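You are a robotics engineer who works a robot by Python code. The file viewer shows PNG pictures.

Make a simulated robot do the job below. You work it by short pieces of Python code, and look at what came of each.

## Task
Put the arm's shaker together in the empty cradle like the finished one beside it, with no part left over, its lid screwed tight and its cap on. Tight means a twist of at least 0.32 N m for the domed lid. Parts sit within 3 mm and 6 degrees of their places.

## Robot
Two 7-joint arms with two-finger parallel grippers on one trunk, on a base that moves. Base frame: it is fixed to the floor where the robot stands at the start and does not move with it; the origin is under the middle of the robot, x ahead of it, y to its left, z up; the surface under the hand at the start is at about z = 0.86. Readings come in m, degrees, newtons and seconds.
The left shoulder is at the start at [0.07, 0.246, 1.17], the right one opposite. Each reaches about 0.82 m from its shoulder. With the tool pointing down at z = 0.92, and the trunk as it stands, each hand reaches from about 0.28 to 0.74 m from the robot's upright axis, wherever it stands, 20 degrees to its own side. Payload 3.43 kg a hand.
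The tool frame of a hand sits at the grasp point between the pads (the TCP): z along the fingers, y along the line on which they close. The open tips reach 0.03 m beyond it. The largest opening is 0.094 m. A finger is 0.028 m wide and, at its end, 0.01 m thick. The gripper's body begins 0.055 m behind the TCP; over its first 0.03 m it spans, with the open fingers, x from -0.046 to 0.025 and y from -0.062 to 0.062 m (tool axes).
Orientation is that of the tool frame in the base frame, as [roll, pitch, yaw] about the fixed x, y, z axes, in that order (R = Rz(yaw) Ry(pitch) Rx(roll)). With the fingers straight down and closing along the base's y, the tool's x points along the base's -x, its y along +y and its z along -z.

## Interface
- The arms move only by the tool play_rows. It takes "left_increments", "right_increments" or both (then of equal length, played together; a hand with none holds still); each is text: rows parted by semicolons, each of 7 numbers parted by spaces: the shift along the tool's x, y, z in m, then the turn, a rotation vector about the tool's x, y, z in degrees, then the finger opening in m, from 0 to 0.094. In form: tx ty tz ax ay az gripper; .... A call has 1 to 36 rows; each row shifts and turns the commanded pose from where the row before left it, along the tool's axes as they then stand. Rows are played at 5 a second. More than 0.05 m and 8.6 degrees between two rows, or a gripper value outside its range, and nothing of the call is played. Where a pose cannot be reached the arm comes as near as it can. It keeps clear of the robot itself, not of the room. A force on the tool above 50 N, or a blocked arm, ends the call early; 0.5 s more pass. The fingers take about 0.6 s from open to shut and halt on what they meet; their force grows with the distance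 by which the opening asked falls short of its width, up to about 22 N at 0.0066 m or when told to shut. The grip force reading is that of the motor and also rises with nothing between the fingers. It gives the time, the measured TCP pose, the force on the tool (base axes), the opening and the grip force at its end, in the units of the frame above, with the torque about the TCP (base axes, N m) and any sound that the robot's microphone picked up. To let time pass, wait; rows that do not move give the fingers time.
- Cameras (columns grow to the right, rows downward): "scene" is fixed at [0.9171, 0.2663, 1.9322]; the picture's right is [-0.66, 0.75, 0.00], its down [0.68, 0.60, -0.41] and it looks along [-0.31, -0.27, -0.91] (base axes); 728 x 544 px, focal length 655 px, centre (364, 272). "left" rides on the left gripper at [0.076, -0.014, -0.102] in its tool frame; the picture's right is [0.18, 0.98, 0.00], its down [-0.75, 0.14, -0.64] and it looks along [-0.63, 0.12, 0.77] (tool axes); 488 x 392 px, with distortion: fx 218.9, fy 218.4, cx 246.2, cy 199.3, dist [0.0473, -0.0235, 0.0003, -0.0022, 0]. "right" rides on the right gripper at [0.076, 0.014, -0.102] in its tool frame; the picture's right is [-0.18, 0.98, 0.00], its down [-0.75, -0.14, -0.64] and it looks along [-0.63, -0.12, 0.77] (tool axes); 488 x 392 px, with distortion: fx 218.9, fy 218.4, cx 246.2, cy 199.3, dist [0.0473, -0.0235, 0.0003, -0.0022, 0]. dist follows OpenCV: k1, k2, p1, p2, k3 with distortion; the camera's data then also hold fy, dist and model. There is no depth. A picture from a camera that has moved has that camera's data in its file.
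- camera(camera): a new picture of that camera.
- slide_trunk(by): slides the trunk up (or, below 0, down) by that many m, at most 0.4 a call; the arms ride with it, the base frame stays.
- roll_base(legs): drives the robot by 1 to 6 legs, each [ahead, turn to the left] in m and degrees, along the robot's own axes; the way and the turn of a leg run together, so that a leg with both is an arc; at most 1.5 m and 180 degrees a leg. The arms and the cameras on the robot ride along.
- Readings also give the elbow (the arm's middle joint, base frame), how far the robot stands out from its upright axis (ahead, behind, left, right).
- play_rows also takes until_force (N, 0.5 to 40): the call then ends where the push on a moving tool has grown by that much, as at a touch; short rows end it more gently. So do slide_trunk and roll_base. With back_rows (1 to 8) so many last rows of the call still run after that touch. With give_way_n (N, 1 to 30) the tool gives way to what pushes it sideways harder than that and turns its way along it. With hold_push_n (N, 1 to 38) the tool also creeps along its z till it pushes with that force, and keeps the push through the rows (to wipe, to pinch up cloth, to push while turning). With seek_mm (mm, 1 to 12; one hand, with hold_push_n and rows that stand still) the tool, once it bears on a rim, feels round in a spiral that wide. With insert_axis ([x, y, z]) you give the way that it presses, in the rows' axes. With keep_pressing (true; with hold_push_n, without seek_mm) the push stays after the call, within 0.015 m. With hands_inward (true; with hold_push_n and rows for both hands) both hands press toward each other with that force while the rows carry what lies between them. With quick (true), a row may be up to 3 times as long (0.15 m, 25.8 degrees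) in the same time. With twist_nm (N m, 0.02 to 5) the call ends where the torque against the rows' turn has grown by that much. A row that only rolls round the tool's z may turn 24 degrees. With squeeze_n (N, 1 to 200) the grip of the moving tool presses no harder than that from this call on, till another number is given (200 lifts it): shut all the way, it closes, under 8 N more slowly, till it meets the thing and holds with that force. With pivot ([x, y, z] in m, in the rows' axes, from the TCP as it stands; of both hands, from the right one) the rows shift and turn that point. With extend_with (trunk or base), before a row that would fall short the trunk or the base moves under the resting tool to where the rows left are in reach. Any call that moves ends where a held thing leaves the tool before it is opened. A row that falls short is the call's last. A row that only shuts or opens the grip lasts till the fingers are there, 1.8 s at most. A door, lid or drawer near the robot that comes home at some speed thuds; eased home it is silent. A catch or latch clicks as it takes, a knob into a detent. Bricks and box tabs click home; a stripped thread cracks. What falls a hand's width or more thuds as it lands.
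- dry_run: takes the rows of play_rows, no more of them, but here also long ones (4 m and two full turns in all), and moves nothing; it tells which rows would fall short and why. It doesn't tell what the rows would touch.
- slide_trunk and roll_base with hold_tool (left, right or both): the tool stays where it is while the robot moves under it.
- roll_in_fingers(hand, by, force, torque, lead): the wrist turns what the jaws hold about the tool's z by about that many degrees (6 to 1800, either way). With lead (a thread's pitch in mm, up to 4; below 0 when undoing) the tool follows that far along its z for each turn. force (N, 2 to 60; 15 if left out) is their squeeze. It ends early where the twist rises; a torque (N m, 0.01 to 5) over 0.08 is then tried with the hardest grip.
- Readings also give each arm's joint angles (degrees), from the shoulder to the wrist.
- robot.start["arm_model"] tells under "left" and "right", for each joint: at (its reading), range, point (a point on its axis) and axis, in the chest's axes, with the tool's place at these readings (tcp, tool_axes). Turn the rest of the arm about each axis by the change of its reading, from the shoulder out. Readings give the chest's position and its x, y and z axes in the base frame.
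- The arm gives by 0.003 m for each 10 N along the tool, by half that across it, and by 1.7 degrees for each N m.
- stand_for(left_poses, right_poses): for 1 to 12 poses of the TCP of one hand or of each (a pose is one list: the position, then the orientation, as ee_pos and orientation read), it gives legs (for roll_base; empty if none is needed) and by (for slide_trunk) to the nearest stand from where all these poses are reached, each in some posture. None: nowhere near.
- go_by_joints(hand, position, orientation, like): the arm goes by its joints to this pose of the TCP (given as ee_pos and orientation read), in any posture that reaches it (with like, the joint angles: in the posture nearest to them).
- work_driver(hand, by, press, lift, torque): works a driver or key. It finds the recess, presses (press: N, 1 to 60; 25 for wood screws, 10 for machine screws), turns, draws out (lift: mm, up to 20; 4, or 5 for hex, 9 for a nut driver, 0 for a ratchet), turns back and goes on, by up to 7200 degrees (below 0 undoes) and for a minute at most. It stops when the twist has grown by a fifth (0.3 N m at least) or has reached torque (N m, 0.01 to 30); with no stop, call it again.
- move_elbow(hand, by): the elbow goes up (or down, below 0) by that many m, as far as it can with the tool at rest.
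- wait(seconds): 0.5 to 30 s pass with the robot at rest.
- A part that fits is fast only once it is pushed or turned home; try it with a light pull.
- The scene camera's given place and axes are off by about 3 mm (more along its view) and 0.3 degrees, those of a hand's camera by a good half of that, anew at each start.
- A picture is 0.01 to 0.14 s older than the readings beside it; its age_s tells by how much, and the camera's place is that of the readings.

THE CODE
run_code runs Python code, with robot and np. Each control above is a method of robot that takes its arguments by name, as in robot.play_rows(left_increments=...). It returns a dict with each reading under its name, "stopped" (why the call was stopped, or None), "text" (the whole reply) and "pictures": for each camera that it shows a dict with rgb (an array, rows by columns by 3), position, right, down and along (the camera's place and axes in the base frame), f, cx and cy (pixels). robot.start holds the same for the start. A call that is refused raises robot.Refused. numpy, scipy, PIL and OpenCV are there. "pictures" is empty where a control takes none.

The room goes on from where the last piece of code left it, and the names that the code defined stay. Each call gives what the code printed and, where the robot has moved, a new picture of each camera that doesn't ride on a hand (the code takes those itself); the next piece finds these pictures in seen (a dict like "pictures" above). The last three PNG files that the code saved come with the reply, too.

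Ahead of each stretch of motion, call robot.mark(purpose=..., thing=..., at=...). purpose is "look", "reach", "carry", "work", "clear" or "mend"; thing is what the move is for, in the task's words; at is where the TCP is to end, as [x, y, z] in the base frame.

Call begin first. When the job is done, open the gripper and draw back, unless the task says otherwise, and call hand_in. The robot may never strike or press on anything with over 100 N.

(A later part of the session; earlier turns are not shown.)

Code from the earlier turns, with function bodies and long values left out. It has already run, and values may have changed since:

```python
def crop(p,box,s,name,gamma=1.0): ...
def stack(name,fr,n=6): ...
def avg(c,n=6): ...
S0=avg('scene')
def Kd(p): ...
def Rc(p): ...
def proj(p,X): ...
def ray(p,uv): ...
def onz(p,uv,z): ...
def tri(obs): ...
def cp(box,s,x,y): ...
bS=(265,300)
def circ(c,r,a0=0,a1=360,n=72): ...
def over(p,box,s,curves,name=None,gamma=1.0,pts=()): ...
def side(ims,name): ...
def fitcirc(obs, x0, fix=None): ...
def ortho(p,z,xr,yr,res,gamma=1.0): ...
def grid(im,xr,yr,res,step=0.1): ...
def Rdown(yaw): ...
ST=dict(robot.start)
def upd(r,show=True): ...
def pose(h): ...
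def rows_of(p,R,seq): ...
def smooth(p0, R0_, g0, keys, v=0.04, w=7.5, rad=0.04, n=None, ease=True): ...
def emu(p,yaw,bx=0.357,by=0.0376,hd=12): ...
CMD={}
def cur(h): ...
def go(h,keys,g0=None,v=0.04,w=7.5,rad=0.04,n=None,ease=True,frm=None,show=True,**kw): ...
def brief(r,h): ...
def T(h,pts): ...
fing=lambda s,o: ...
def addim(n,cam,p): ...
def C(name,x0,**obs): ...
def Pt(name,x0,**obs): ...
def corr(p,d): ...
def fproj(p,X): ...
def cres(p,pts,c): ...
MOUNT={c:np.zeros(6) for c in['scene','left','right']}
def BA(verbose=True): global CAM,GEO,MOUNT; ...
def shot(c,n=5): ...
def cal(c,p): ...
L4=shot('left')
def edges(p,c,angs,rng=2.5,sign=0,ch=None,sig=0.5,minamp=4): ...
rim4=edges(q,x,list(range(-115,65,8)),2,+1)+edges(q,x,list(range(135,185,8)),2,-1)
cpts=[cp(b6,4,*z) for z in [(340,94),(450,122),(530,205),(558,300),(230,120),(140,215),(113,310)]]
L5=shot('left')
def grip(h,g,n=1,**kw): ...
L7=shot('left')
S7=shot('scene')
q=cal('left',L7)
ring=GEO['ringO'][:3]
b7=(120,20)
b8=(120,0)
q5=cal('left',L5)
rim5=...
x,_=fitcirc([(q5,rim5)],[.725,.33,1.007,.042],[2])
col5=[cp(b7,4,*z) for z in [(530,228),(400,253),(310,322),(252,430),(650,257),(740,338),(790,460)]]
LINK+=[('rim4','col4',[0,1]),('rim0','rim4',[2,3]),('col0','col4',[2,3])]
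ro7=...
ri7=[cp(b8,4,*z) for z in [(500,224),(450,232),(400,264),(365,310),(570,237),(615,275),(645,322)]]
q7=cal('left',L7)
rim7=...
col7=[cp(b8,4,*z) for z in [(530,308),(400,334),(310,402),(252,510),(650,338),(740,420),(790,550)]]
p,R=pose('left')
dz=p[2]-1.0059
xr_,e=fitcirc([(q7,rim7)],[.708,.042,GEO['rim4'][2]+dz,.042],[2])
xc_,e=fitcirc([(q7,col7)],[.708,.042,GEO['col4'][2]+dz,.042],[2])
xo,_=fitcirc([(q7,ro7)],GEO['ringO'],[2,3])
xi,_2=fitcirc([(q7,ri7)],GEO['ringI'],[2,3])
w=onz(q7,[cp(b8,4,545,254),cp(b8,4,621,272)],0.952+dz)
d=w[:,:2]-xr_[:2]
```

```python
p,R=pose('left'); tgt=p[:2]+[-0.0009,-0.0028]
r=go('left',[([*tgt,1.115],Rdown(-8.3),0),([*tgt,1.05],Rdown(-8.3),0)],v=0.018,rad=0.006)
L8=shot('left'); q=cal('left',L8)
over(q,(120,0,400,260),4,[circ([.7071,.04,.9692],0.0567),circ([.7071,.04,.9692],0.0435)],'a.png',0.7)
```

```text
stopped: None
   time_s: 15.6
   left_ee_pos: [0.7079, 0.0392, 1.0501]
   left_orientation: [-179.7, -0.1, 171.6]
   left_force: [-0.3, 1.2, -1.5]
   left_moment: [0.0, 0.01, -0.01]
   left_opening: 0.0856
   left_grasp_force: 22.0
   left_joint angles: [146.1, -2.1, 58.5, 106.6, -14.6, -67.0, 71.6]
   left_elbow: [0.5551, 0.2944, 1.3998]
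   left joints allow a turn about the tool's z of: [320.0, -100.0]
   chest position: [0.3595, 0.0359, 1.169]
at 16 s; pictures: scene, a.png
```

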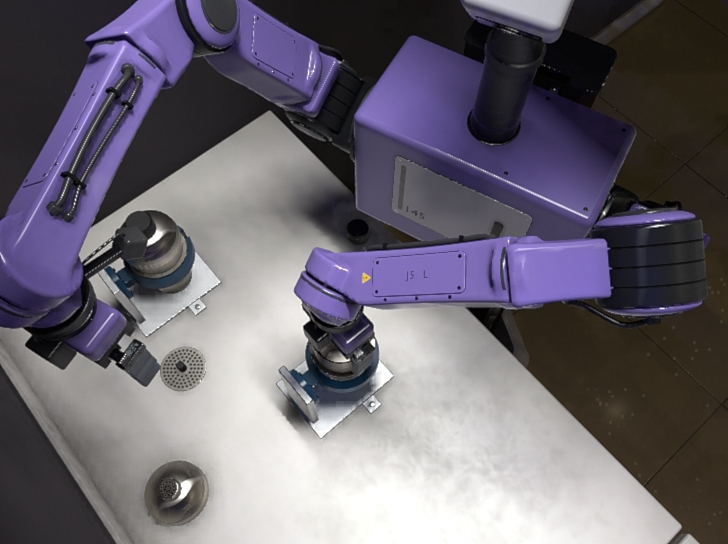

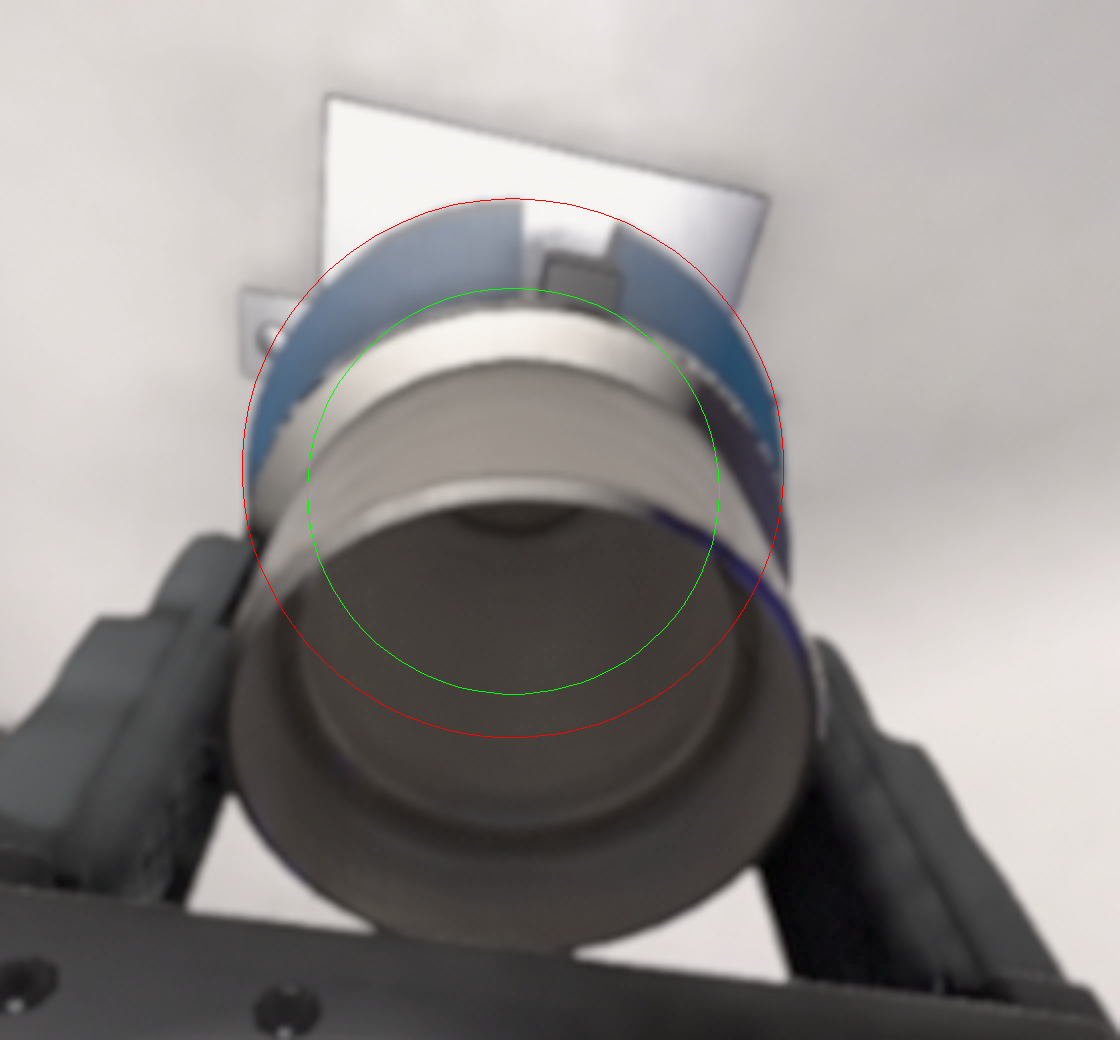

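```python
p,R=pose('left'); dz=p[2]-1.0059
ro8=[cp(b8,4,*z) for z in [(515,200),(440,213),(370,245),(300,312),(262,395),(248,470),(625,225),(690,270),(750,345),(780,440)]]
xo,_=fitcirc([(q,ro8)],GEO['ringO'],[2,3]); xc_,e=fitcirc([(q,col7)],[.708,.042,GEO['col4'][2]+dz,.042],[2]); print(xo,xc_)
w=onz(q,[cp(b8,4,523,200),cp(b8,4,618,222)],0.9692); print('slot',R.inv().apply(w-p))
w=onz(q,[cp(b8,4,545,252),cp(b8,4,621,271)],0.952+dz); print('lug',R.inv().apply(w-p))
d=xo[:2]-xc_[:2]; print(d)
if np.linalg.norm(d)<0.003:
    tgt=p[:2]+d*0.8
    r=go('left',[([*tgt,1.044],Rdown(-8.3),0),([*tgt,1.008],Rdown(-8.3),0)],v=0.005,rad=0.003,until_force=5)
    L9=shot('left'); crop(L9,(120,0,400,260),4,'a.png',0.7)
```

```text
[0.7079 0.0405 0.9692 0.0568] [0.7083 0.0408 1.0063 0.0485]
slot [[ 0.0566 -0.0079  0.081 ]
 [ 0.0566  0.0089  0.081 ]]
lug [[ 0.0536 -0.0044  0.054 ]
 [ 0.0534  0.0075  0.054 ]]
[-0.0003 -0.0003]
stopped: stopped in row 10 (left hand): the force on the tool changed by as much as was asked; the commanded pose now lies on the row's line, as far along as the tool got
   time_s: 18.1
   left_ee_pos: [0.7063, 0.0388, 1.0177]
   left_orientation: [179.5, -0.1, 171.7]
   left_force: [0.4, 0.2, -1.6]
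   left_moment: [0.01, -0.02, 0.0]
   left_opening: 0.0856
   left_grasp_force: 21.7
   left_joint angles: [143.6, -4.9, 56.6, 107.3, -18.5, -62.3, 71.9]
   left_elbow: [0.5668, 0.2833, 1.3884]
   left joints allow a turn about the tool's z of: [320.0, -70.0]
   chest position: [0.3595, 0.0357, 1.1693]
   stopped in row 10 (left hand): the force on the tool changed by as much as was asked; the commanded pose now lies on the row's line, as far along as the tool got
at 18 s; pictures: scene, a.png
```

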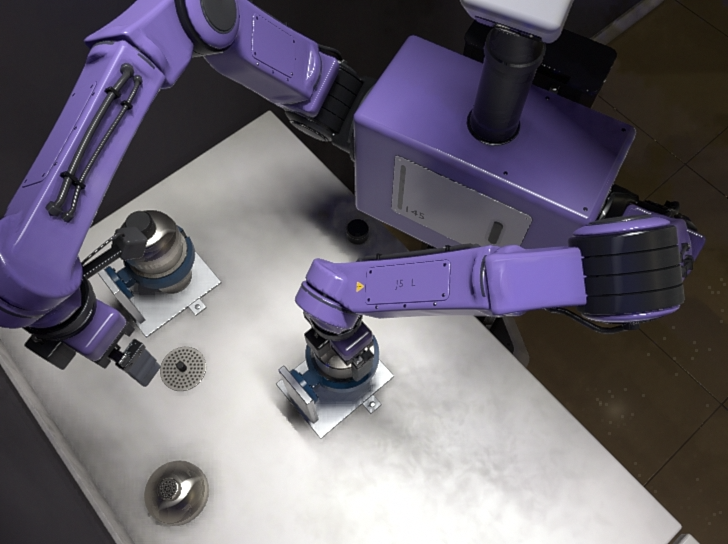

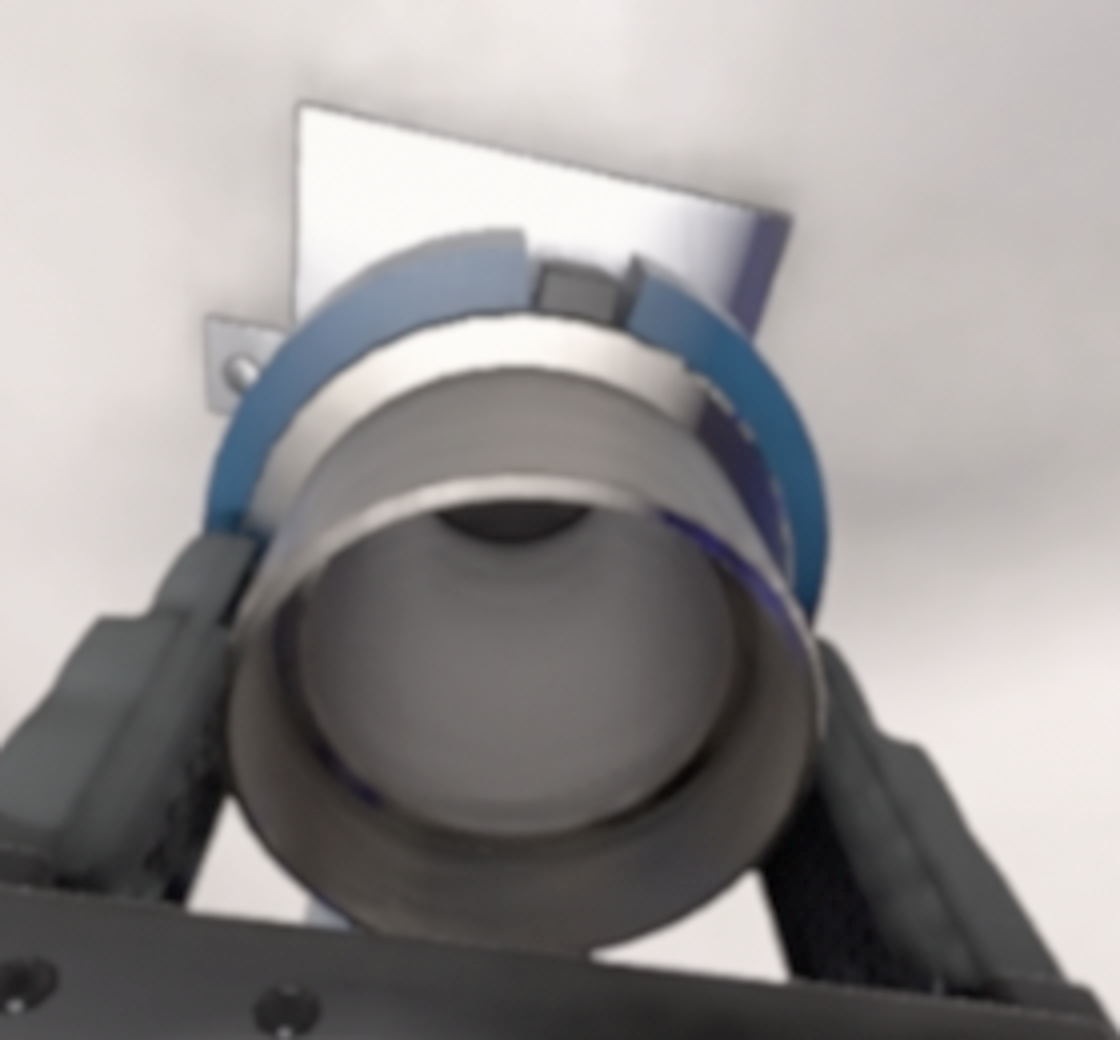

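```python
p,R=pose('left')
camT=R.inv().apply(L9['position']-p); axT=[R.inv().apply(L9[k]) for k in('right','down','along')]
def simcam(p,R):
    q=dict(L9); q['position']=np.array(p)+R.apply(camT); q['right'],q['down'],q['along']=[R.apply(a) for a in axT]; return q
for pos in [(0.72,0.29,1.12),(0.76,0.29,1.15),(0.72,0.30,1.18)]:
  for yaw in [-20,-35,-50,-65,-80]:
    print(pos,yaw,proj(simcam(pos,Rdown(yaw)),[[0.707,0.04,0.97],[0.707,0.04,1.02],[0.707,0.04,1.08]]).round(0).tolist())
print(GEO['knob'],GEO['str'])
```

```text
(0.72, 0.29, 1.12) -20 [[32.0, 130.0], [-5.0, 150.0], [-65.0, 186.0]]
(0.72, 0.29, 1.12) -35 [[73.0, 176.0], [47.0, 199.0], [5.0, 239.0]]
(0.72, 0.29, 1.12) -50 [[114.0, 207.0], [96.0, 232.0], [68.0, 272.0]]
(0.72, 0.29, 1.12) -65 [[152.0, 228.0], [141.0, 253.0], [123.0, 292.0]]
(0.72, 0.29, 1.12) -80 [[189.0, 241.0], [183.0, 266.0], [173.0, 304.0]]
(0.76, 0.29, 1.15) -20 [[24.0, 87.0], [-13.0, 100.0], [-72.0, 125.0]]
(0.76, 0.29, 1.15) -35 [[60.0, 141.0], [33.0, 159.0], [-12.0, 190.0]]
(0.76, 0.29, 1.15) -50 [[98.0, 179.0], [79.0, 200.0], [48.0, 234.0]]
(0.76, 0.29, 1.15) -65 [[135.0, 206.0], [122.0, 227.0], [102.0, 261.0]]
(0.76, 0.29, 1.15) -80 [[171.0, 223.0], [163.0, 245.0], [150.0, 278.0]]
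(0.72, 0.3, 1.18) -20 [[57.0, 114.0], [30.0, 128.0], [-13.0, 152.0]]
(0.72, 0.3, 1.18) -35 [[92.0, 157.0], [72.0, 174.0], [41.0, 202.0]]
(0.72, 0.3, 1.18) -50 [[126.0, 187.0], [113.0, 206.0], [92.0, 235.0]]
(0.72, 0.3, 1.18) -65 [[161.0, 208.0], [152.0, 227.0], [139.0, 256.0]]
(0.72, 0.3, 1.18) -80 [[194.0, 221.0], [189.0, 240.0], [182.0, 269.0]]
[ 0.8812 -0.1691  0.882 ] [ 0.8814 -0.1693  0.8608  0.0387]
at 18 s; pictures: none, as the robot has not moved
```

```python
def go2(kl,kr,v=0.04,w=7.5,rad=0.04,radr=None,**kw):
    pl,Rl,gl=cur('left');pr,Rr,gr=cur('right')
    gl=CMD.get('leftg',gl);gr=CMD.get('rightg',min(gr,.094))
    sl=smooth(pl,Rl,gl,kl,v,w,rad);sr=smooth(pr,Rr,gr,kr,v,w,radr or rad)
    n=max(len(sl),len(sr))
    sl=smooth(pl,Rl,gl,kl,v,w,rad,n=n);sr=smooth(pr,Rr,gr,kr,v,w,radr or rad,n=n)
    r=robot.play_rows(left_increments=rows_of(pl,Rl,sl),right_increments=rows_of(pr,Rr,sr),**kw)
    CMD['leftg']=sl[-1][2];CMD['rightg']=sr[-1][2]; return upd(r)
print(onz(S0,[cp((80,190),6,*z) for z in [(68,443),(103,425),(208,622),(235,605)]],1.0))
print(onz(S0,[cp(bS,7,*z) for z in [(97,487),(132,457),(297,732),(333,700)]],1.0))
robot.mark(purpose='clear',thing='shaker cup',at=[0.74,0.30,1.17])
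r=grip('left',0.094)
p,R=pose('left')
robot.mark(purpose='reach',thing='strainer',at=[0.8813,-0.1692,0.895])
r=go2([([p[0],p[1],1.10],R,0.094),([0.74,0.30,1.17],Rdown(-35),0.094)],
      [([0.8813,-0.1692,1.06],Rdown(12),0.04),([0.8813,-0.1692,0.945],Rdown(12),0.032)],v=0.035,rad=0.025,radr=0.08)
L10=shot('left');R2=shot('right');S10=shot('scene')
q=cal('right',R2)
over(q,(120,0,400,260),4,[circ(GEO['str'],GEO['str'][3]),circ(GEO['knob'],0.006),T('right',fing(1,0.032)),T('right',fing(-1,0.032))],'a.png',0.7)
crop(L10,(0,80,160,240),6,'b.png',0.8)
crop(S10,(265,285,405,445),6,'c.png')
```

```text
[[ 0.87   -0.3466  1.    ]
 [ 0.8606 -0.3438  1.    ]
 [ 0.8786 -0.2795  1.    ]
 [ 0.871  -0.2779  1.    ]]
[[ 0.798  -0.005   1.    ]
 [ 0.7885 -0.0041  1.    ]
 [ 0.808   0.0618  1.    ]
 [ 0.7983  0.0629  1.    ]]
stopped: None
   time_s: 18.6
   left_ee_pos: [0.7065, 0.0387, 1.0177]
   left_orientation: [179.5, -0.1, 171.7]
   left_force: [0.4, 0.2, 0.2]
   left_mean force: [0.07, -0.16, -0.8]
   left_moment: [0.0, 0.0, -0.03]
   left_opening: 0.0939
   left_grasp_force: 0.1
   left_joint angles: [143.5, -5.0, 56.6, 107.2, -18.4, -62.3, 71.8]
   left_elbow: [0.5671, 0.2794, 1.3901]
   left joints allow a turn about the tool's z of: [320.0, -70.0]
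   chest position: [0.3593, 0.0358, 1.1694]
time_s: 21.9
left_ee_pos: [0.741, 0.3017, 1.1701]
left_orientation: [-179.7, 0.1, 145.3]
left_force: [0.6, -1.1, 0.1]
left_moment: [-0.03, 0.0, -0.01]
left_opening: 0.0939
left_grasp_force: 0.1
left_joint angles: [152.1, 42.2, 50.0, 109.6, -15.4, -103.2, 35.4]
left_elbow: [0.4629, 0.4922, 1.3665]
right_ee_pos: [0.8817, -0.1685, 0.9456]
right_orientation: [179.8, -0.2, -167.9]
right_force: [0.1, 0.4, -0.5]
right_moment: [-0.01, 0.0, -0.01]
right_opening: 0.0318
right_grasp_force: 0.1
right_joint angles: [145.0, 32.3, 9.1, 110.1, -33.4, -52.8, 39.2]
right_elbow: [0.6704, -0.3038, 1.3534]
left joints allow a turn about the tool's z of: [260.0, -160.0]
right joints allow a turn about the tool's z of: [190.0, -240.0]
trunk travel left (down, up): [-0.75, 0.09]
robot x, y, heading: [0.359, 0.0397, 11.5]
stands out: [0.532, 0.272, 0.502, 0.47]
chest position: [0.3595, 0.0359, 1.1697]
chest axes: [[0.9791, 0.2034, -0.0003], [-0.2034, 0.9791, 0.0001], [0.0003, 0.0, 1.0]]
at 22 s; pictures: scene, a.png, b.png, c.png
```

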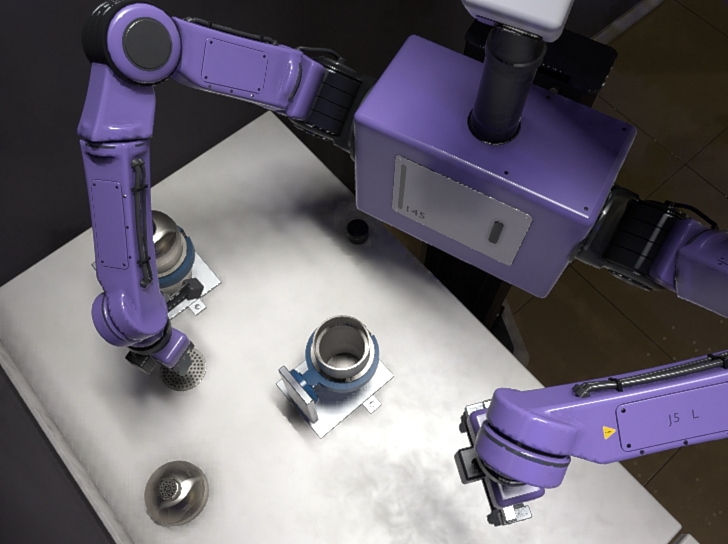

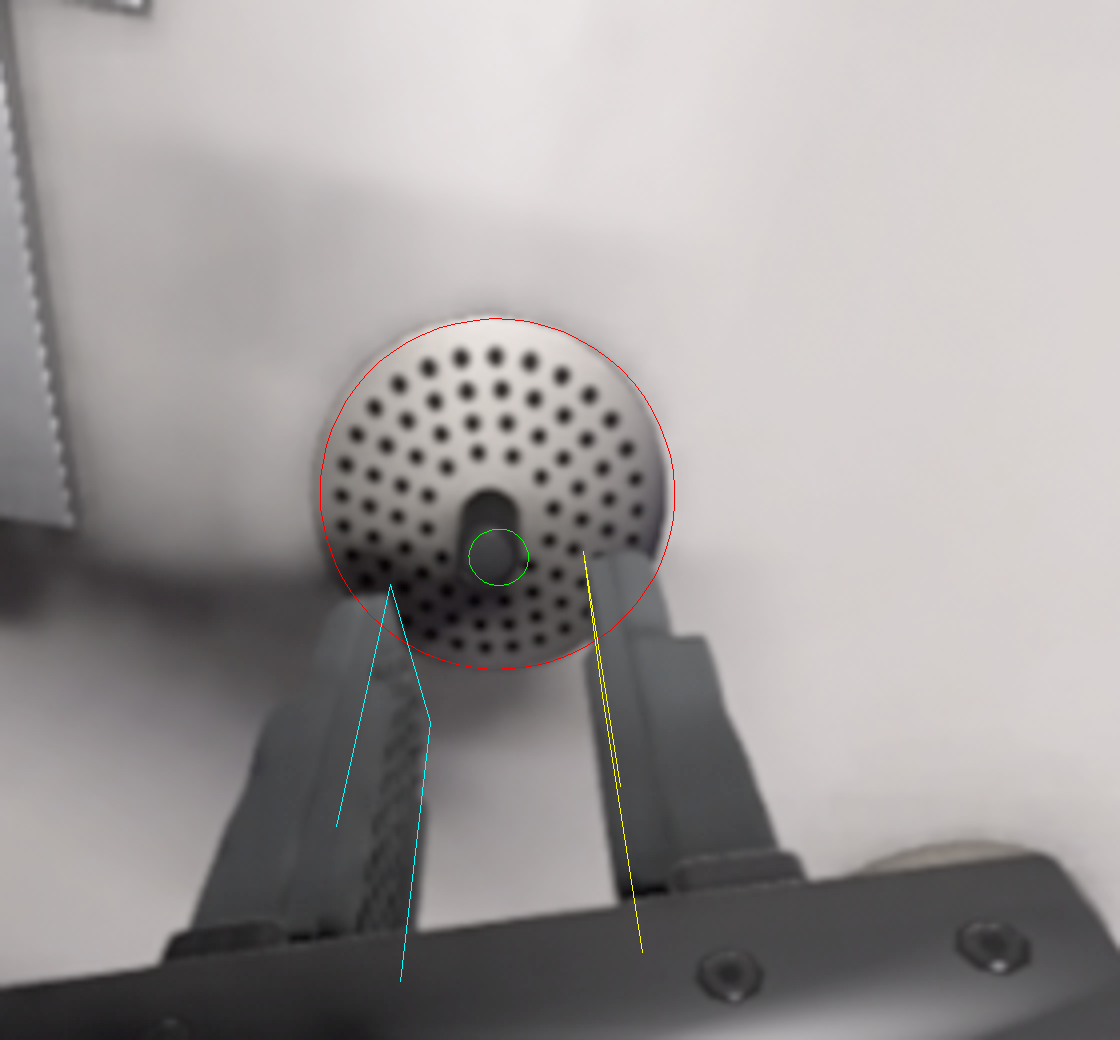

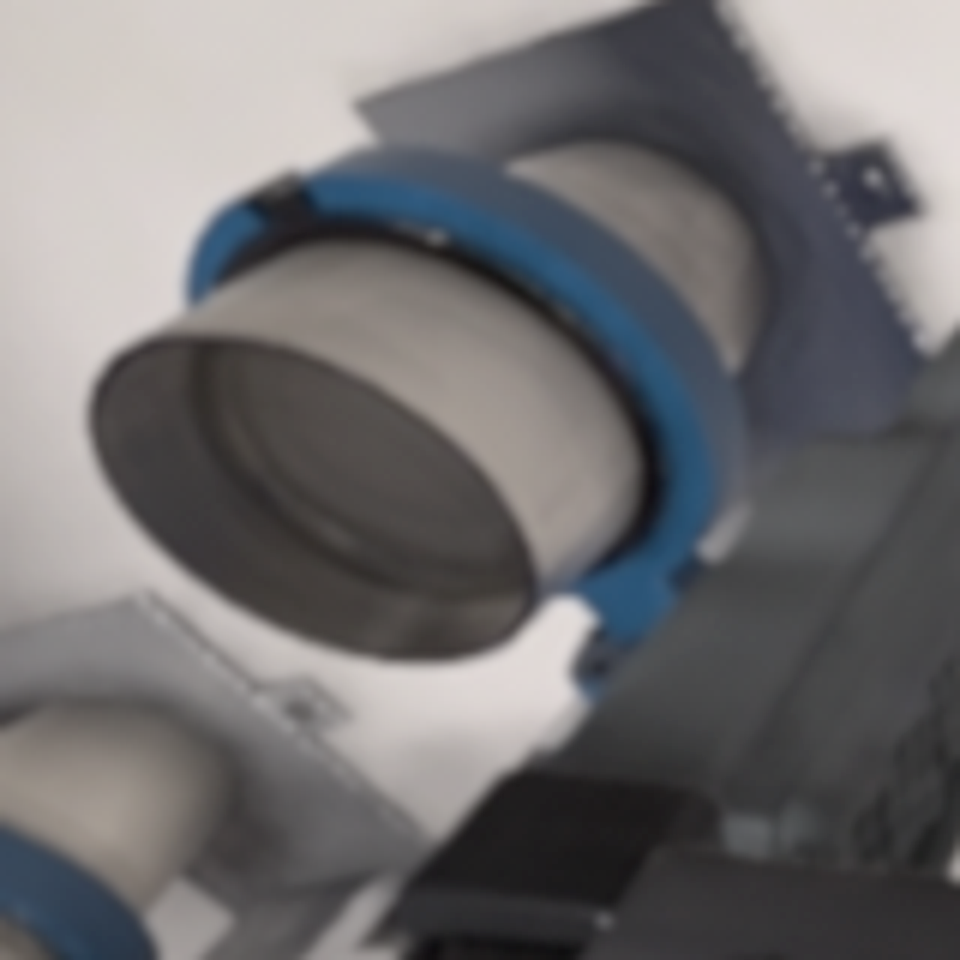

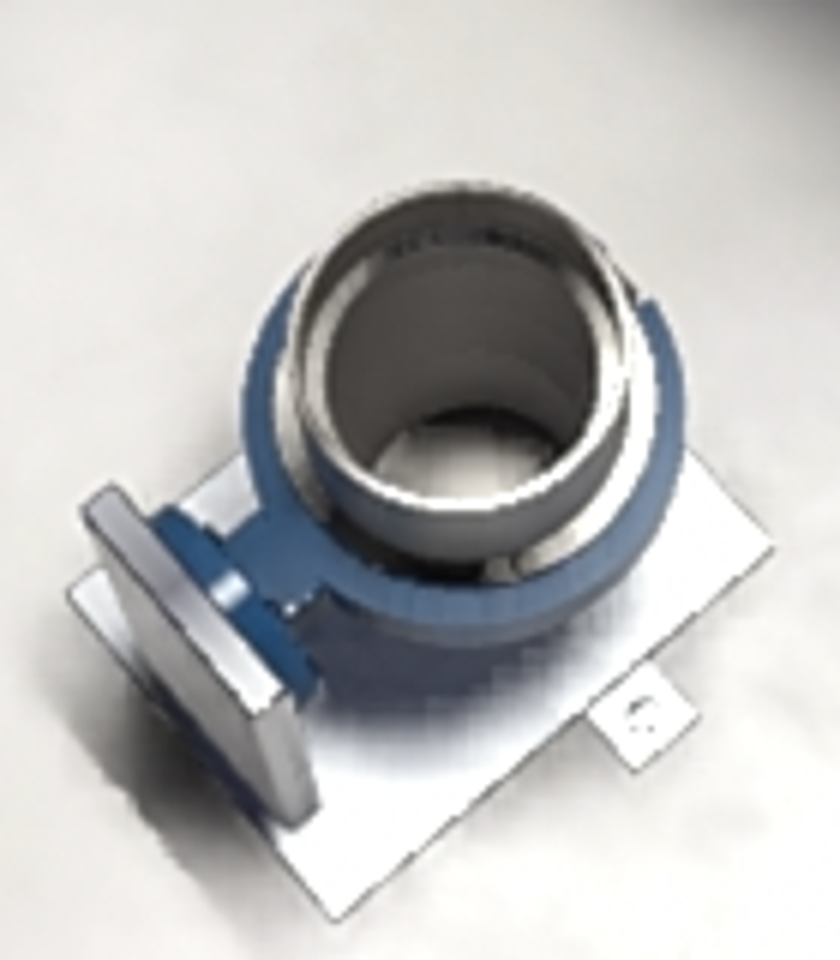

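```python
addim('R2','right',R2);addim('L10','left',L10);addim('S10','scene',S10)
q=cal('right',R2)
st2=[cp(b8,4,*z) for z in [(490,316),(400,340),(335,405),(313,490),(328,555),(580,340),(645,410),(666,490),(655,550),(490,668),(560,652),(420,655)]]
print(fitcirc([(q,st2)],GEO['str'],[2]))
holes=[cp(b8,4,*z) for z in [(495,356),(461,357),(429,368),(399,384),(375,407),(357,434),(345,465),(341,495),(343,526),(353,555),(530,361),(562,375),(590,395),(611,419),(627,449),(636,479),(637,510),(633,540),(457,643),(485,647),(513,646),(540,639),(565,628),(430,633)]]
print('holes',fitcirc([(q,holes)],GEO['str'],[2]))
C('str',0,R2=st2); Pt('knob',0,R2=cp(b8,4,490,558))
b9=(0,80);b10=(265,285)
q10=cal('left',L10); s10=cal('scene',S10)
rimL10=[cp(b9,6,*z) for z in [(200,334),(130,347),(89,410),(110,490),(190,580),(300,640),(420,662),(500,643),(538,585),(515,510),(430,415),(310,352)]]
rimS10=[cp(b10,6,*z) for z in [(465,180),(380,203),(320,260),(294,345),(315,430),(380,492),(465,512),(550,490),(612,425),(632,345),(610,260),(545,200)]]
C('rimC',[.707,.04,1.019,.042],L10=rimL10,S10=rimS10); LINK+=[('rim0','rimC',[3])]
Pt('pc2',0,L10=cp(b9,6,355,103));Pt('tab',0,L10=cp(b9,6,872,185));Pt('rtab',0,L10=cp(b9,6,302,712))
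BA(False);print(MOUNT)
q=cal('right',R2);p,R=pose('right')
x,_=fitcirc([(q,holes)],GEO['str'],[2]);print(x,R.inv().apply(x[:3]-p)); k=onz(q,cp(b8,4,490,558),GEO['knob'][2]);print(k,R.inv().apply(k-p))
s10=cal('scene',S10)
for z in [0.995,1.0,1.005]:
    print('ledge',fitcirc([(s10,[cp(b10,6,*w) for w in [(327,375),(340,310),(385,258),(545,258),(585,310),(598,375),(585,435),(345,440)]])],[.707,.04,z,.034],[2]))
```

```text
(array([ 0.881 , -0.171 ,  0.8608,  0.0385]), np.float64(0.37230406497412394))
holes (array([ 0.8815, -0.171 ,  0.8608,  0.0324]), np.float64(0.09235284415285275))
ringO [0.708  0.0398 0.9692 0.0567]
ringI [0.7079 0.0398 0.969  0.0434]
rim0 [0.6924 0.2839 1.008  0.0417]
col0 [0.6925 0.2839 0.9624 0.0481]
rim2 [0.7184 0.3211 1.008  0.0414]
col2 [0.7184 0.321  0.9624 0.0481]
str [ 0.8814 -0.1712  0.8596  0.0388]
rim4 [0.7229 0.3279 1.0081 0.0416]
col4 [0.7228 0.3279 0.9624 0.0482]
rimC [0.7071 0.0405 1.0215 0.0417]
neck [ 1.0234 -0.028   0.9183]
knob [ 0.8813 -0.1709  0.8817]
pc1 [0.6578 0.1067 0.8629]
pc2 [ 0.6411 -0.0105  0.8637]
tab [0.7178 0.1101 0.8646]
rtab [ 0.7894 -0.2337  0.8645]
rpc [ 0.7283 -0.2376  0.8636]
rpc3 [ 0.8847 -0.262   0.857 ]
slA [0.6517 0.0383 0.9695]
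slB [0.6533 0.0558 0.9695]
captop [ 0.4946 -0.1162  0.8835]
{'scene': array([-0.0002, -0.0028, -0.004 ,  0.0536,  0.1179,  0.2152]), 'left': array([-0.0019, -0.0006,  0.0022, -0.0837, -0.0578,  0.0567]), 'right': array([ 0.0005,  0.0014, -0.0002,  0.0295,  0.0581,  0.1086])}
[ 0.8821 -0.1716  0.8596  0.0326] [-0.     -0.0034  0.086 ]
[ 0.8815 -0.1714  0.8817] [ 0.0005 -0.003   0.0638]
ledge (array([0.7054, 0.0378, 0.995 , 0.0346]), np.float64(0.560991258364088))
ledge (array([0.7065, 0.039 , 1.    , 0.0344]), np.float64(0.5579913343607987))
ledge (array([0.7077, 0.0402, 1.005 , 0.0342]), np.float64(0.5549914429738398))
at 22 s; pictures: none, as the robot has not moved
```

```python
p,R=pose('right'); t=p+R.apply([0.0002,-0.0024,0])
robot.mark(purpose='reach',thing='strainer',at=[t[0],t[1],0.8955])
r=go('right',[([t[0],t[1],0.925],Rdown(12),0.032),([t[0],t[1],0.8955],Rdown(12),0.028)],v=0.012,rad=0.006)
R3=shot('right')
r=grip('right',0.0)
R4=shot('right')
side([crop(R3,(160,60,330,250),4,None,0.7),crop(R4,(160,60,330,250),4,None,0.7)],'a.png')
```

```text
stopped: None
   time_s: 23.9
   right_ee_pos: [0.8832, -0.1709, 0.8943]
   right_orientation: [-179.8, 0.3, -168.2]
   right_force: [-0.1, 0.1, 0.4]
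   right_moment: [0.01, -0.04, 0.01]
   right_opening: 0.0278
   right_grasp_force: 0.0
   right_joint angles: [137.1, 31.2, 8.9, 108.5, -39.2, -44.8, 39.8]
   right_elbow: [0.697, -0.2943, 1.3352]
   right joints allow a turn about the tool's z of: [200.0, -240.0]
   chest position: [0.3593, 0.0359, 1.1696]
stopped: None
   time_s: 24.7
   right_ee_pos: [0.8828, -0.1714, 0.8947]
   right_orientation: [-179.8, 0.2, -168.2]
   right_force: [-0.9, 0.6, 0.0]
   right_mean force: [0.04, 0.09, 0.1]
   right_moment: [-0.03, 0.02, 0.01]
   right_opening: 0.0127
   right_grasp_force: 21.8
   right_joint angles: [137.2, 31.3, 8.8, 108.6, -39.2, -44.8, 39.7]
   right_elbow: [0.6924, -0.2942, 1.334]
   right joints allow a turn about the tool's z of: [200.0, -240.0]
   chest position: [0.3594, 0.0359, 1.1696]
at 25 s; pictures: scene, a.png
```

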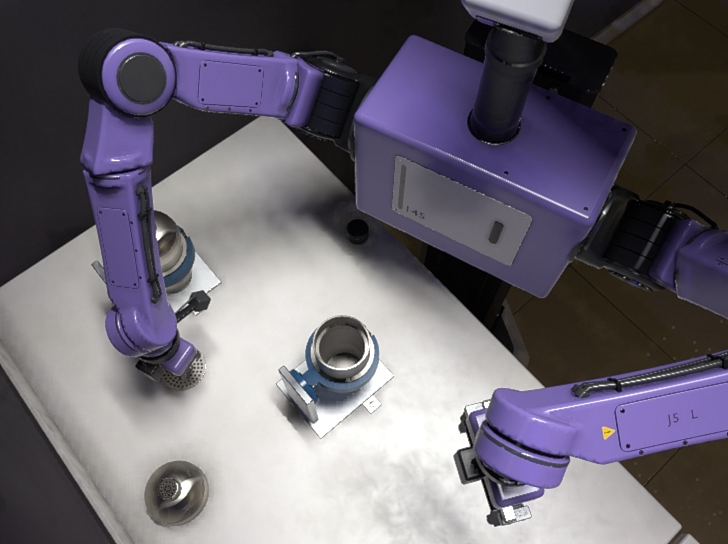

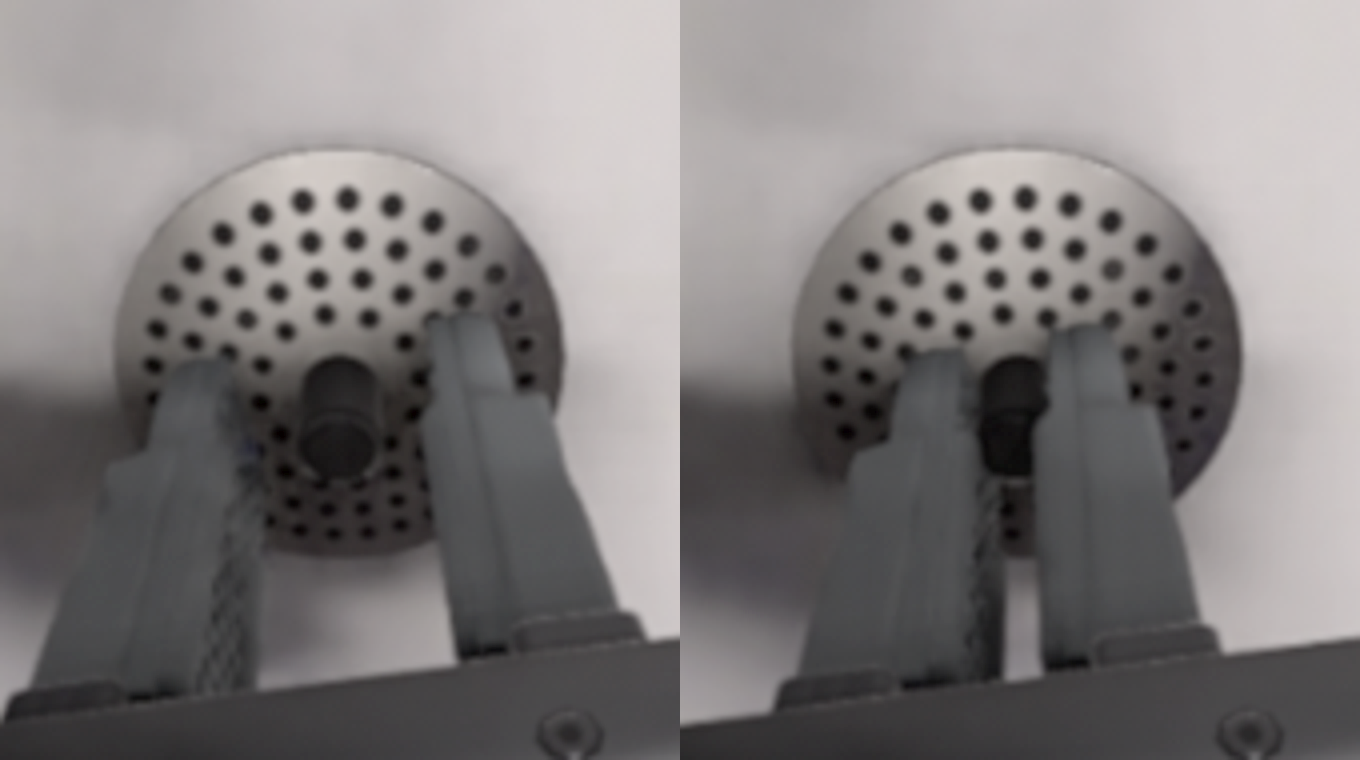

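```python
p,R=pose('right')
robot.mark(purpose='carry',thing='strainer',at=[0.7073,0.040,1.037])
r=go('right',[([p[0]-0.005,p[1]+0.005,1.085],Rdown(12),0),([0.7073,0.040,1.095],Rdown(20),0),([0.7073,0.040,1.074],Rdown(20),0)],v=0.035,rad=0.08)
R5=shot('right');L11=shot('left');S11=shot('scene')
q=cal('right',R5)
over(q,(140,30,360,250),5,[circ(GEO['rimC'],GEO['rimC'][3]),circ(GEO['ringO'],GEO['ringO'][3])],'a.png',0.7)
crop(L11,(0,100,140,240),6,'b.png',0.8)
```

```text
stopped: None
   time_s: 28.2
   right_ee_pos: [0.7058, 0.0401, 1.0727]
   right_orientation: [180.0, -0.1, -160.1]
   right_force: [-0.1, -0.6, -0.5]
   right_moment: [0.02, 0.01, -0.01]
   right_opening: 0.0127
   right_grasp_force: 22.0
   right_joint angles: [156.0, 21.5, 48.7, 126.1, -18.6, -69.3, 76.4]
   right_elbow: [0.6234, -0.2488, 1.4148]
   right joints allow a turn about the tool's z of: [110.0, -330.0]
   chest position: [0.3593, 0.0359, 1.1692]
at 28 s; pictures: scene, a.png, b.png
```

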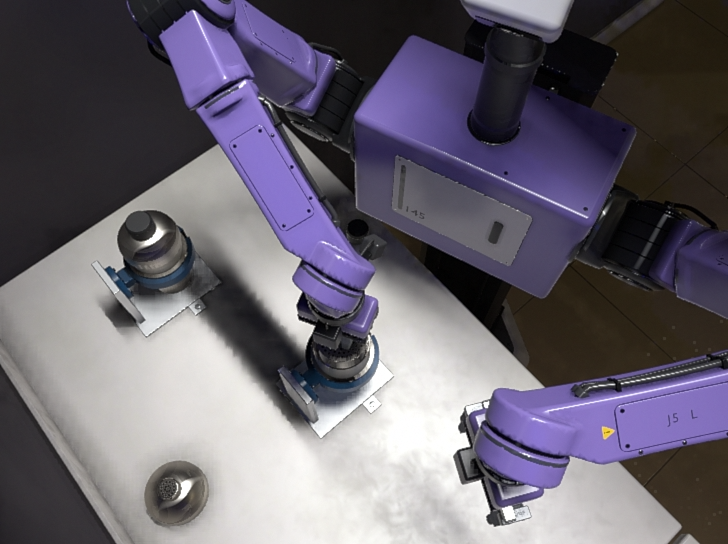

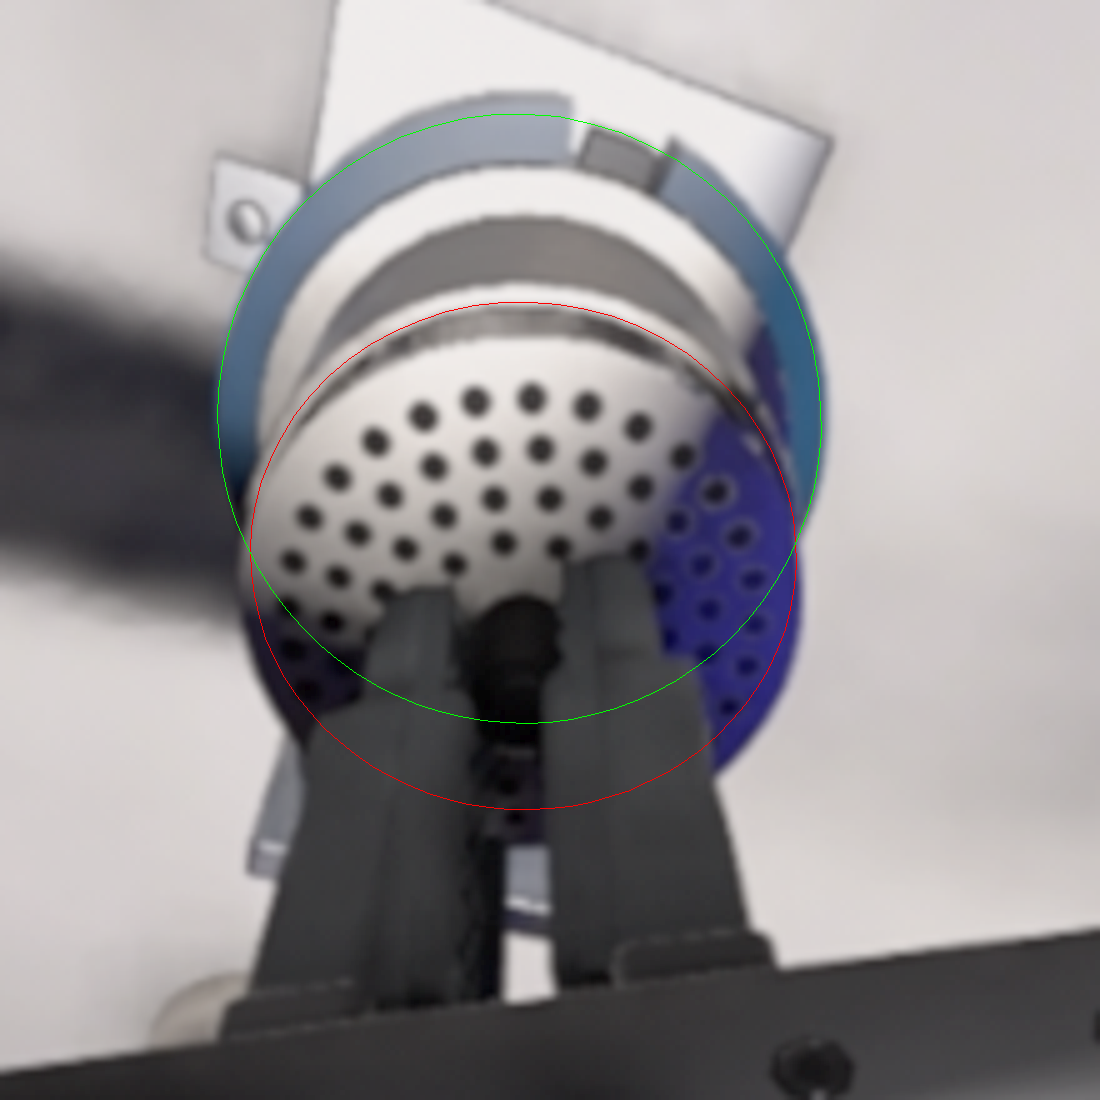

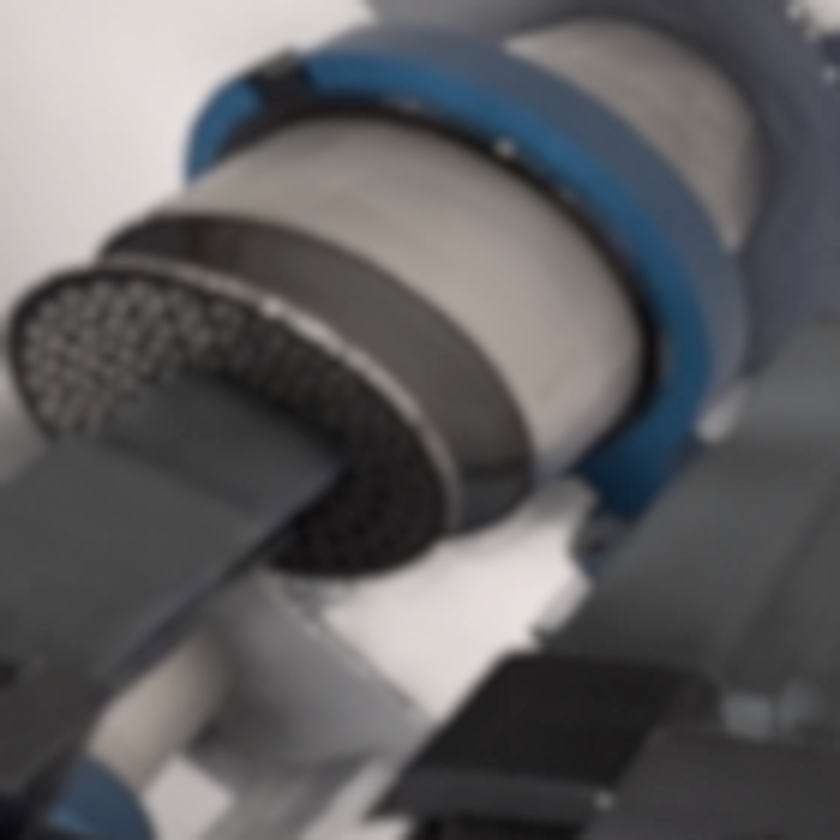

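```python
addim('R5','right',R5);addim('L11','left',L11)
b11=(140,30);b12=(0,100)
q=cal('right',R5)
holes5=[cp(b11,5,*z) for z in [(532,398),(476,401),(423,416),(376,442),(337,477),(309,517),(293,561),(587,406),(638,426),(682,456),(716,492),(740,536),(752,580),(754,624),(746,666),(730,708),(294,649),(308,688),(515,817)]]
rim5R=[cp(b11,5,*z) for z in [(530,282),(440,296),(360,335),(300,393),(620,298),(690,338),(745,395)]]
ro5=[cp(b11,5,*z) for z in [(560,97),(480,98),(400,128),(320,190),(250,285),(219,390),(222,480),(680,145),(750,205),(805,295),(828,400),(815,500)]]
wb5=[cp(b11,5,*z) for z in [(530,214),(440,233),(370,280),(325,340),(620,233),(690,283),(730,340)]]
cl5=[cp(b11,5,*z) for z in [(530,166),(430,186),(340,243),(280,330),(258,420),(630,185),(710,240),(765,320)]]
for z in [1.036,1.039,1.042]: print('holes',fitcirc([(q,holes5)],[.706,.04,z,.0326],[2]))
for z in [1.018,1.021,1.024]: print('rim',fitcirc([(q,rim5R)],[.706,.04,z,.0418],[2,3]))
print('ring',fitcirc([(q,ro5)],[.706,.04,.969,.0567],[2]))
print('wallbase',fitcirc([(q,wb5)],[.706,.04,.975,.0418],[2,3]),'collar',fitcirc([(q,cl5)],[.706,.04,.974,.0482],[2]))
q11=cal('left',L11)
dsk=[cp(b12,6,*z) for z in [(100,266),(40,285),(7,340),(25,405),(48,440),(200,283),(300,335),(390,410),(445,495),(430,550),(350,578),(280,567)]]
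rim11=[cp(b12,6,*z) for z in [(200,213),(130,226),(310,232),(430,295),(515,390),(536,465),(500,522)]]
for z in [1.036,1.039,1.042]: print('Ldisc',fitcirc([(q11,dsk)],[.706,.04,z,.0388],[2]))
print('Lrim',fitcirc([(q11,rim11)],[.706,.04,1.021,.0418],[2]))
C('holes',[.8815,-.171,.86,.0326],R2=holes); LINK+=[('holes','str',[0,1,2])]
C('holesH',[.706,.04,1.039,.0326],R5=holes5); C('discH',[.706,.04,1.039,.0388],L11=dsk); LINK+=[('holesH','discH',[0,1,2]),('holes','holesH',[3]),('str','discH',[3])]
C('rimC',0,R5=rim5R,L11=rim11); C('ringO',0,R5=ro5); Pt('pc1',0,R5=cp(b11,5,834,139))
BA(False); print(MOUNT)
```

```text
holes (array([0.7061, 0.0401, 1.036 , 0.0333]), np.float64(0.11841474276444301))
holes (array([0.7044, 0.0398, 1.039 , 0.0326]), np.float64(0.11588656173771393))
holes (array([0.7028, 0.0396, 1.042 , 0.0319]), np.float64(0.11335958701582109))
rim (array([0.7059, 0.0403, 1.018 , 0.0418]), np.float64(0.15082150310288106))
rim (array([0.7053, 0.0403, 1.021 , 0.0418]), np.float64(0.2336095888440824))
rim (array([0.7047, 0.0402, 1.024 , 0.0418]), np.float64(0.3288124037844209))
ring (array([0.7065, 0.0403, 0.969 , 0.0571]), np.float64(0.6156954834863573))
wallbase (array([0.7055, 0.041 , 0.975 , 0.0418]), np.float64(0.11040368031147159)) collar (array([0.7068, 0.0408, 0.974 , 0.0494]), np.float64(0.23285365776864272))
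Ldisc (array([0.706 , 0.0296, 1.036 , 0.0382]), np.float64(0.9032147342106736))
Ldisc (array([0.7056, 0.0335, 1.039 , 0.0377]), np.float64(0.8916616919597907))
Ldisc (array([0.7051, 0.0374, 1.042 , 0.0372]), np.float64(0.8801088546509303))
Lrim (array([0.7082, 0.0399, 1.021 , 0.0409]), np.float64(0.28198018831022986))
ringO [0.7068 0.039  0.9693 0.0568]
ringI [0.7068 0.039  0.9692 0.0434]
rim0 [0.6916 0.2831 1.0079 0.0417]
col0 [0.6916 0.2831 0.9623 0.0482]
rim2 [0.7175 0.3205 1.0079 0.0415]
col2 [0.7175 0.3204 0.9623 0.0482]
str [ 0.8803 -0.1712  0.8633  0.0381]
rim4 [0.7217 0.3279 1.008  0.0417]
col4 [0.7215 0.3278 0.9623 0.0483]
rimC [0.706  0.039  1.0206 0.0417]
holes [ 0.8805 -0.1713  0.8634  0.0319]
holesH [0.7035 0.0382 1.0422 0.0318]
discH [0.7034 0.0382 1.0422 0.0379]
neck [ 1.0223 -0.0289  0.9191]
knob [ 0.8803 -0.171   0.8845]
pc1 [0.6567 0.106  0.8631]
pc2 [ 0.6399 -0.0113  0.8637]
tab [0.7167 0.1093 0.8643]
rtab [ 0.788  -0.2346  0.8649]
rpc [ 0.727  -0.2384  0.8643]
rpc3 [ 0.8836 -0.2608  0.8623]
slA [0.6506 0.0375 0.9696]
slB [0.6522 0.055  0.9696]
captop [ 0.4935 -0.1169  0.8839]
{'scene': array([-0.0005, -0.0039, -0.0042,  0.0697,  0.1471,  0.2716]), 'left': array([-0.0021, -0.0016,  0.0013, -0.1054, -0.1128,  0.0726]), 'right': array([-0.0002,  0.0017, -0.0001,  0.1183,  0.0632,  0.0865])}
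at 28 s; pictures: none, as the robot has not moved
```

```python
p,R=pose('right'); t=p[:2]+[0.0021,0.0007]
r=go('right',[([*t,1.067],R,0),([*t,1.028],R,0)],v=0.004,rad=0.003,until_force=3)
R6=shot('right');L12=shot('left')
crop(R6,(140,30,360,250),4.5,'a.png',0.7)
crop(L12,(0,100,140,240),6,'b.png',0.8)
```

```text
stopped: stopped in row 14 (right hand): the force on the tool changed by as much as was asked; the commanded pose now lies on the row's line, as far along as the tool got
   time_s: 31.7
   right_ee_pos: [0.7089, 0.0407, 1.0286]
   right_orientation: [180.0, -0.1, -160.1]
   right_force: [1.0, 0.2, 1.0]
   right_moment: [-0.04, -0.03, 0.01]
   right_opening: 0.0127
   right_grasp_force: 22.5
   right_joint angles: [151.6, 18.3, 46.0, 127.6, -26.0, -60.9, 76.3]
   right_elbow: [0.6371, -0.2297, 1.4058]
   right joints allow a turn about the tool's z of: [130.0, -320.0]
   chest position: [0.3592, 0.036, 1.1695]
   stopped in row 14 (right hand): the force on the tool changed by as much as was asked; the commanded pose now lies on the row's line, as far along as the tool got
at 32 s; pictures: scene, a.png, b.png
```

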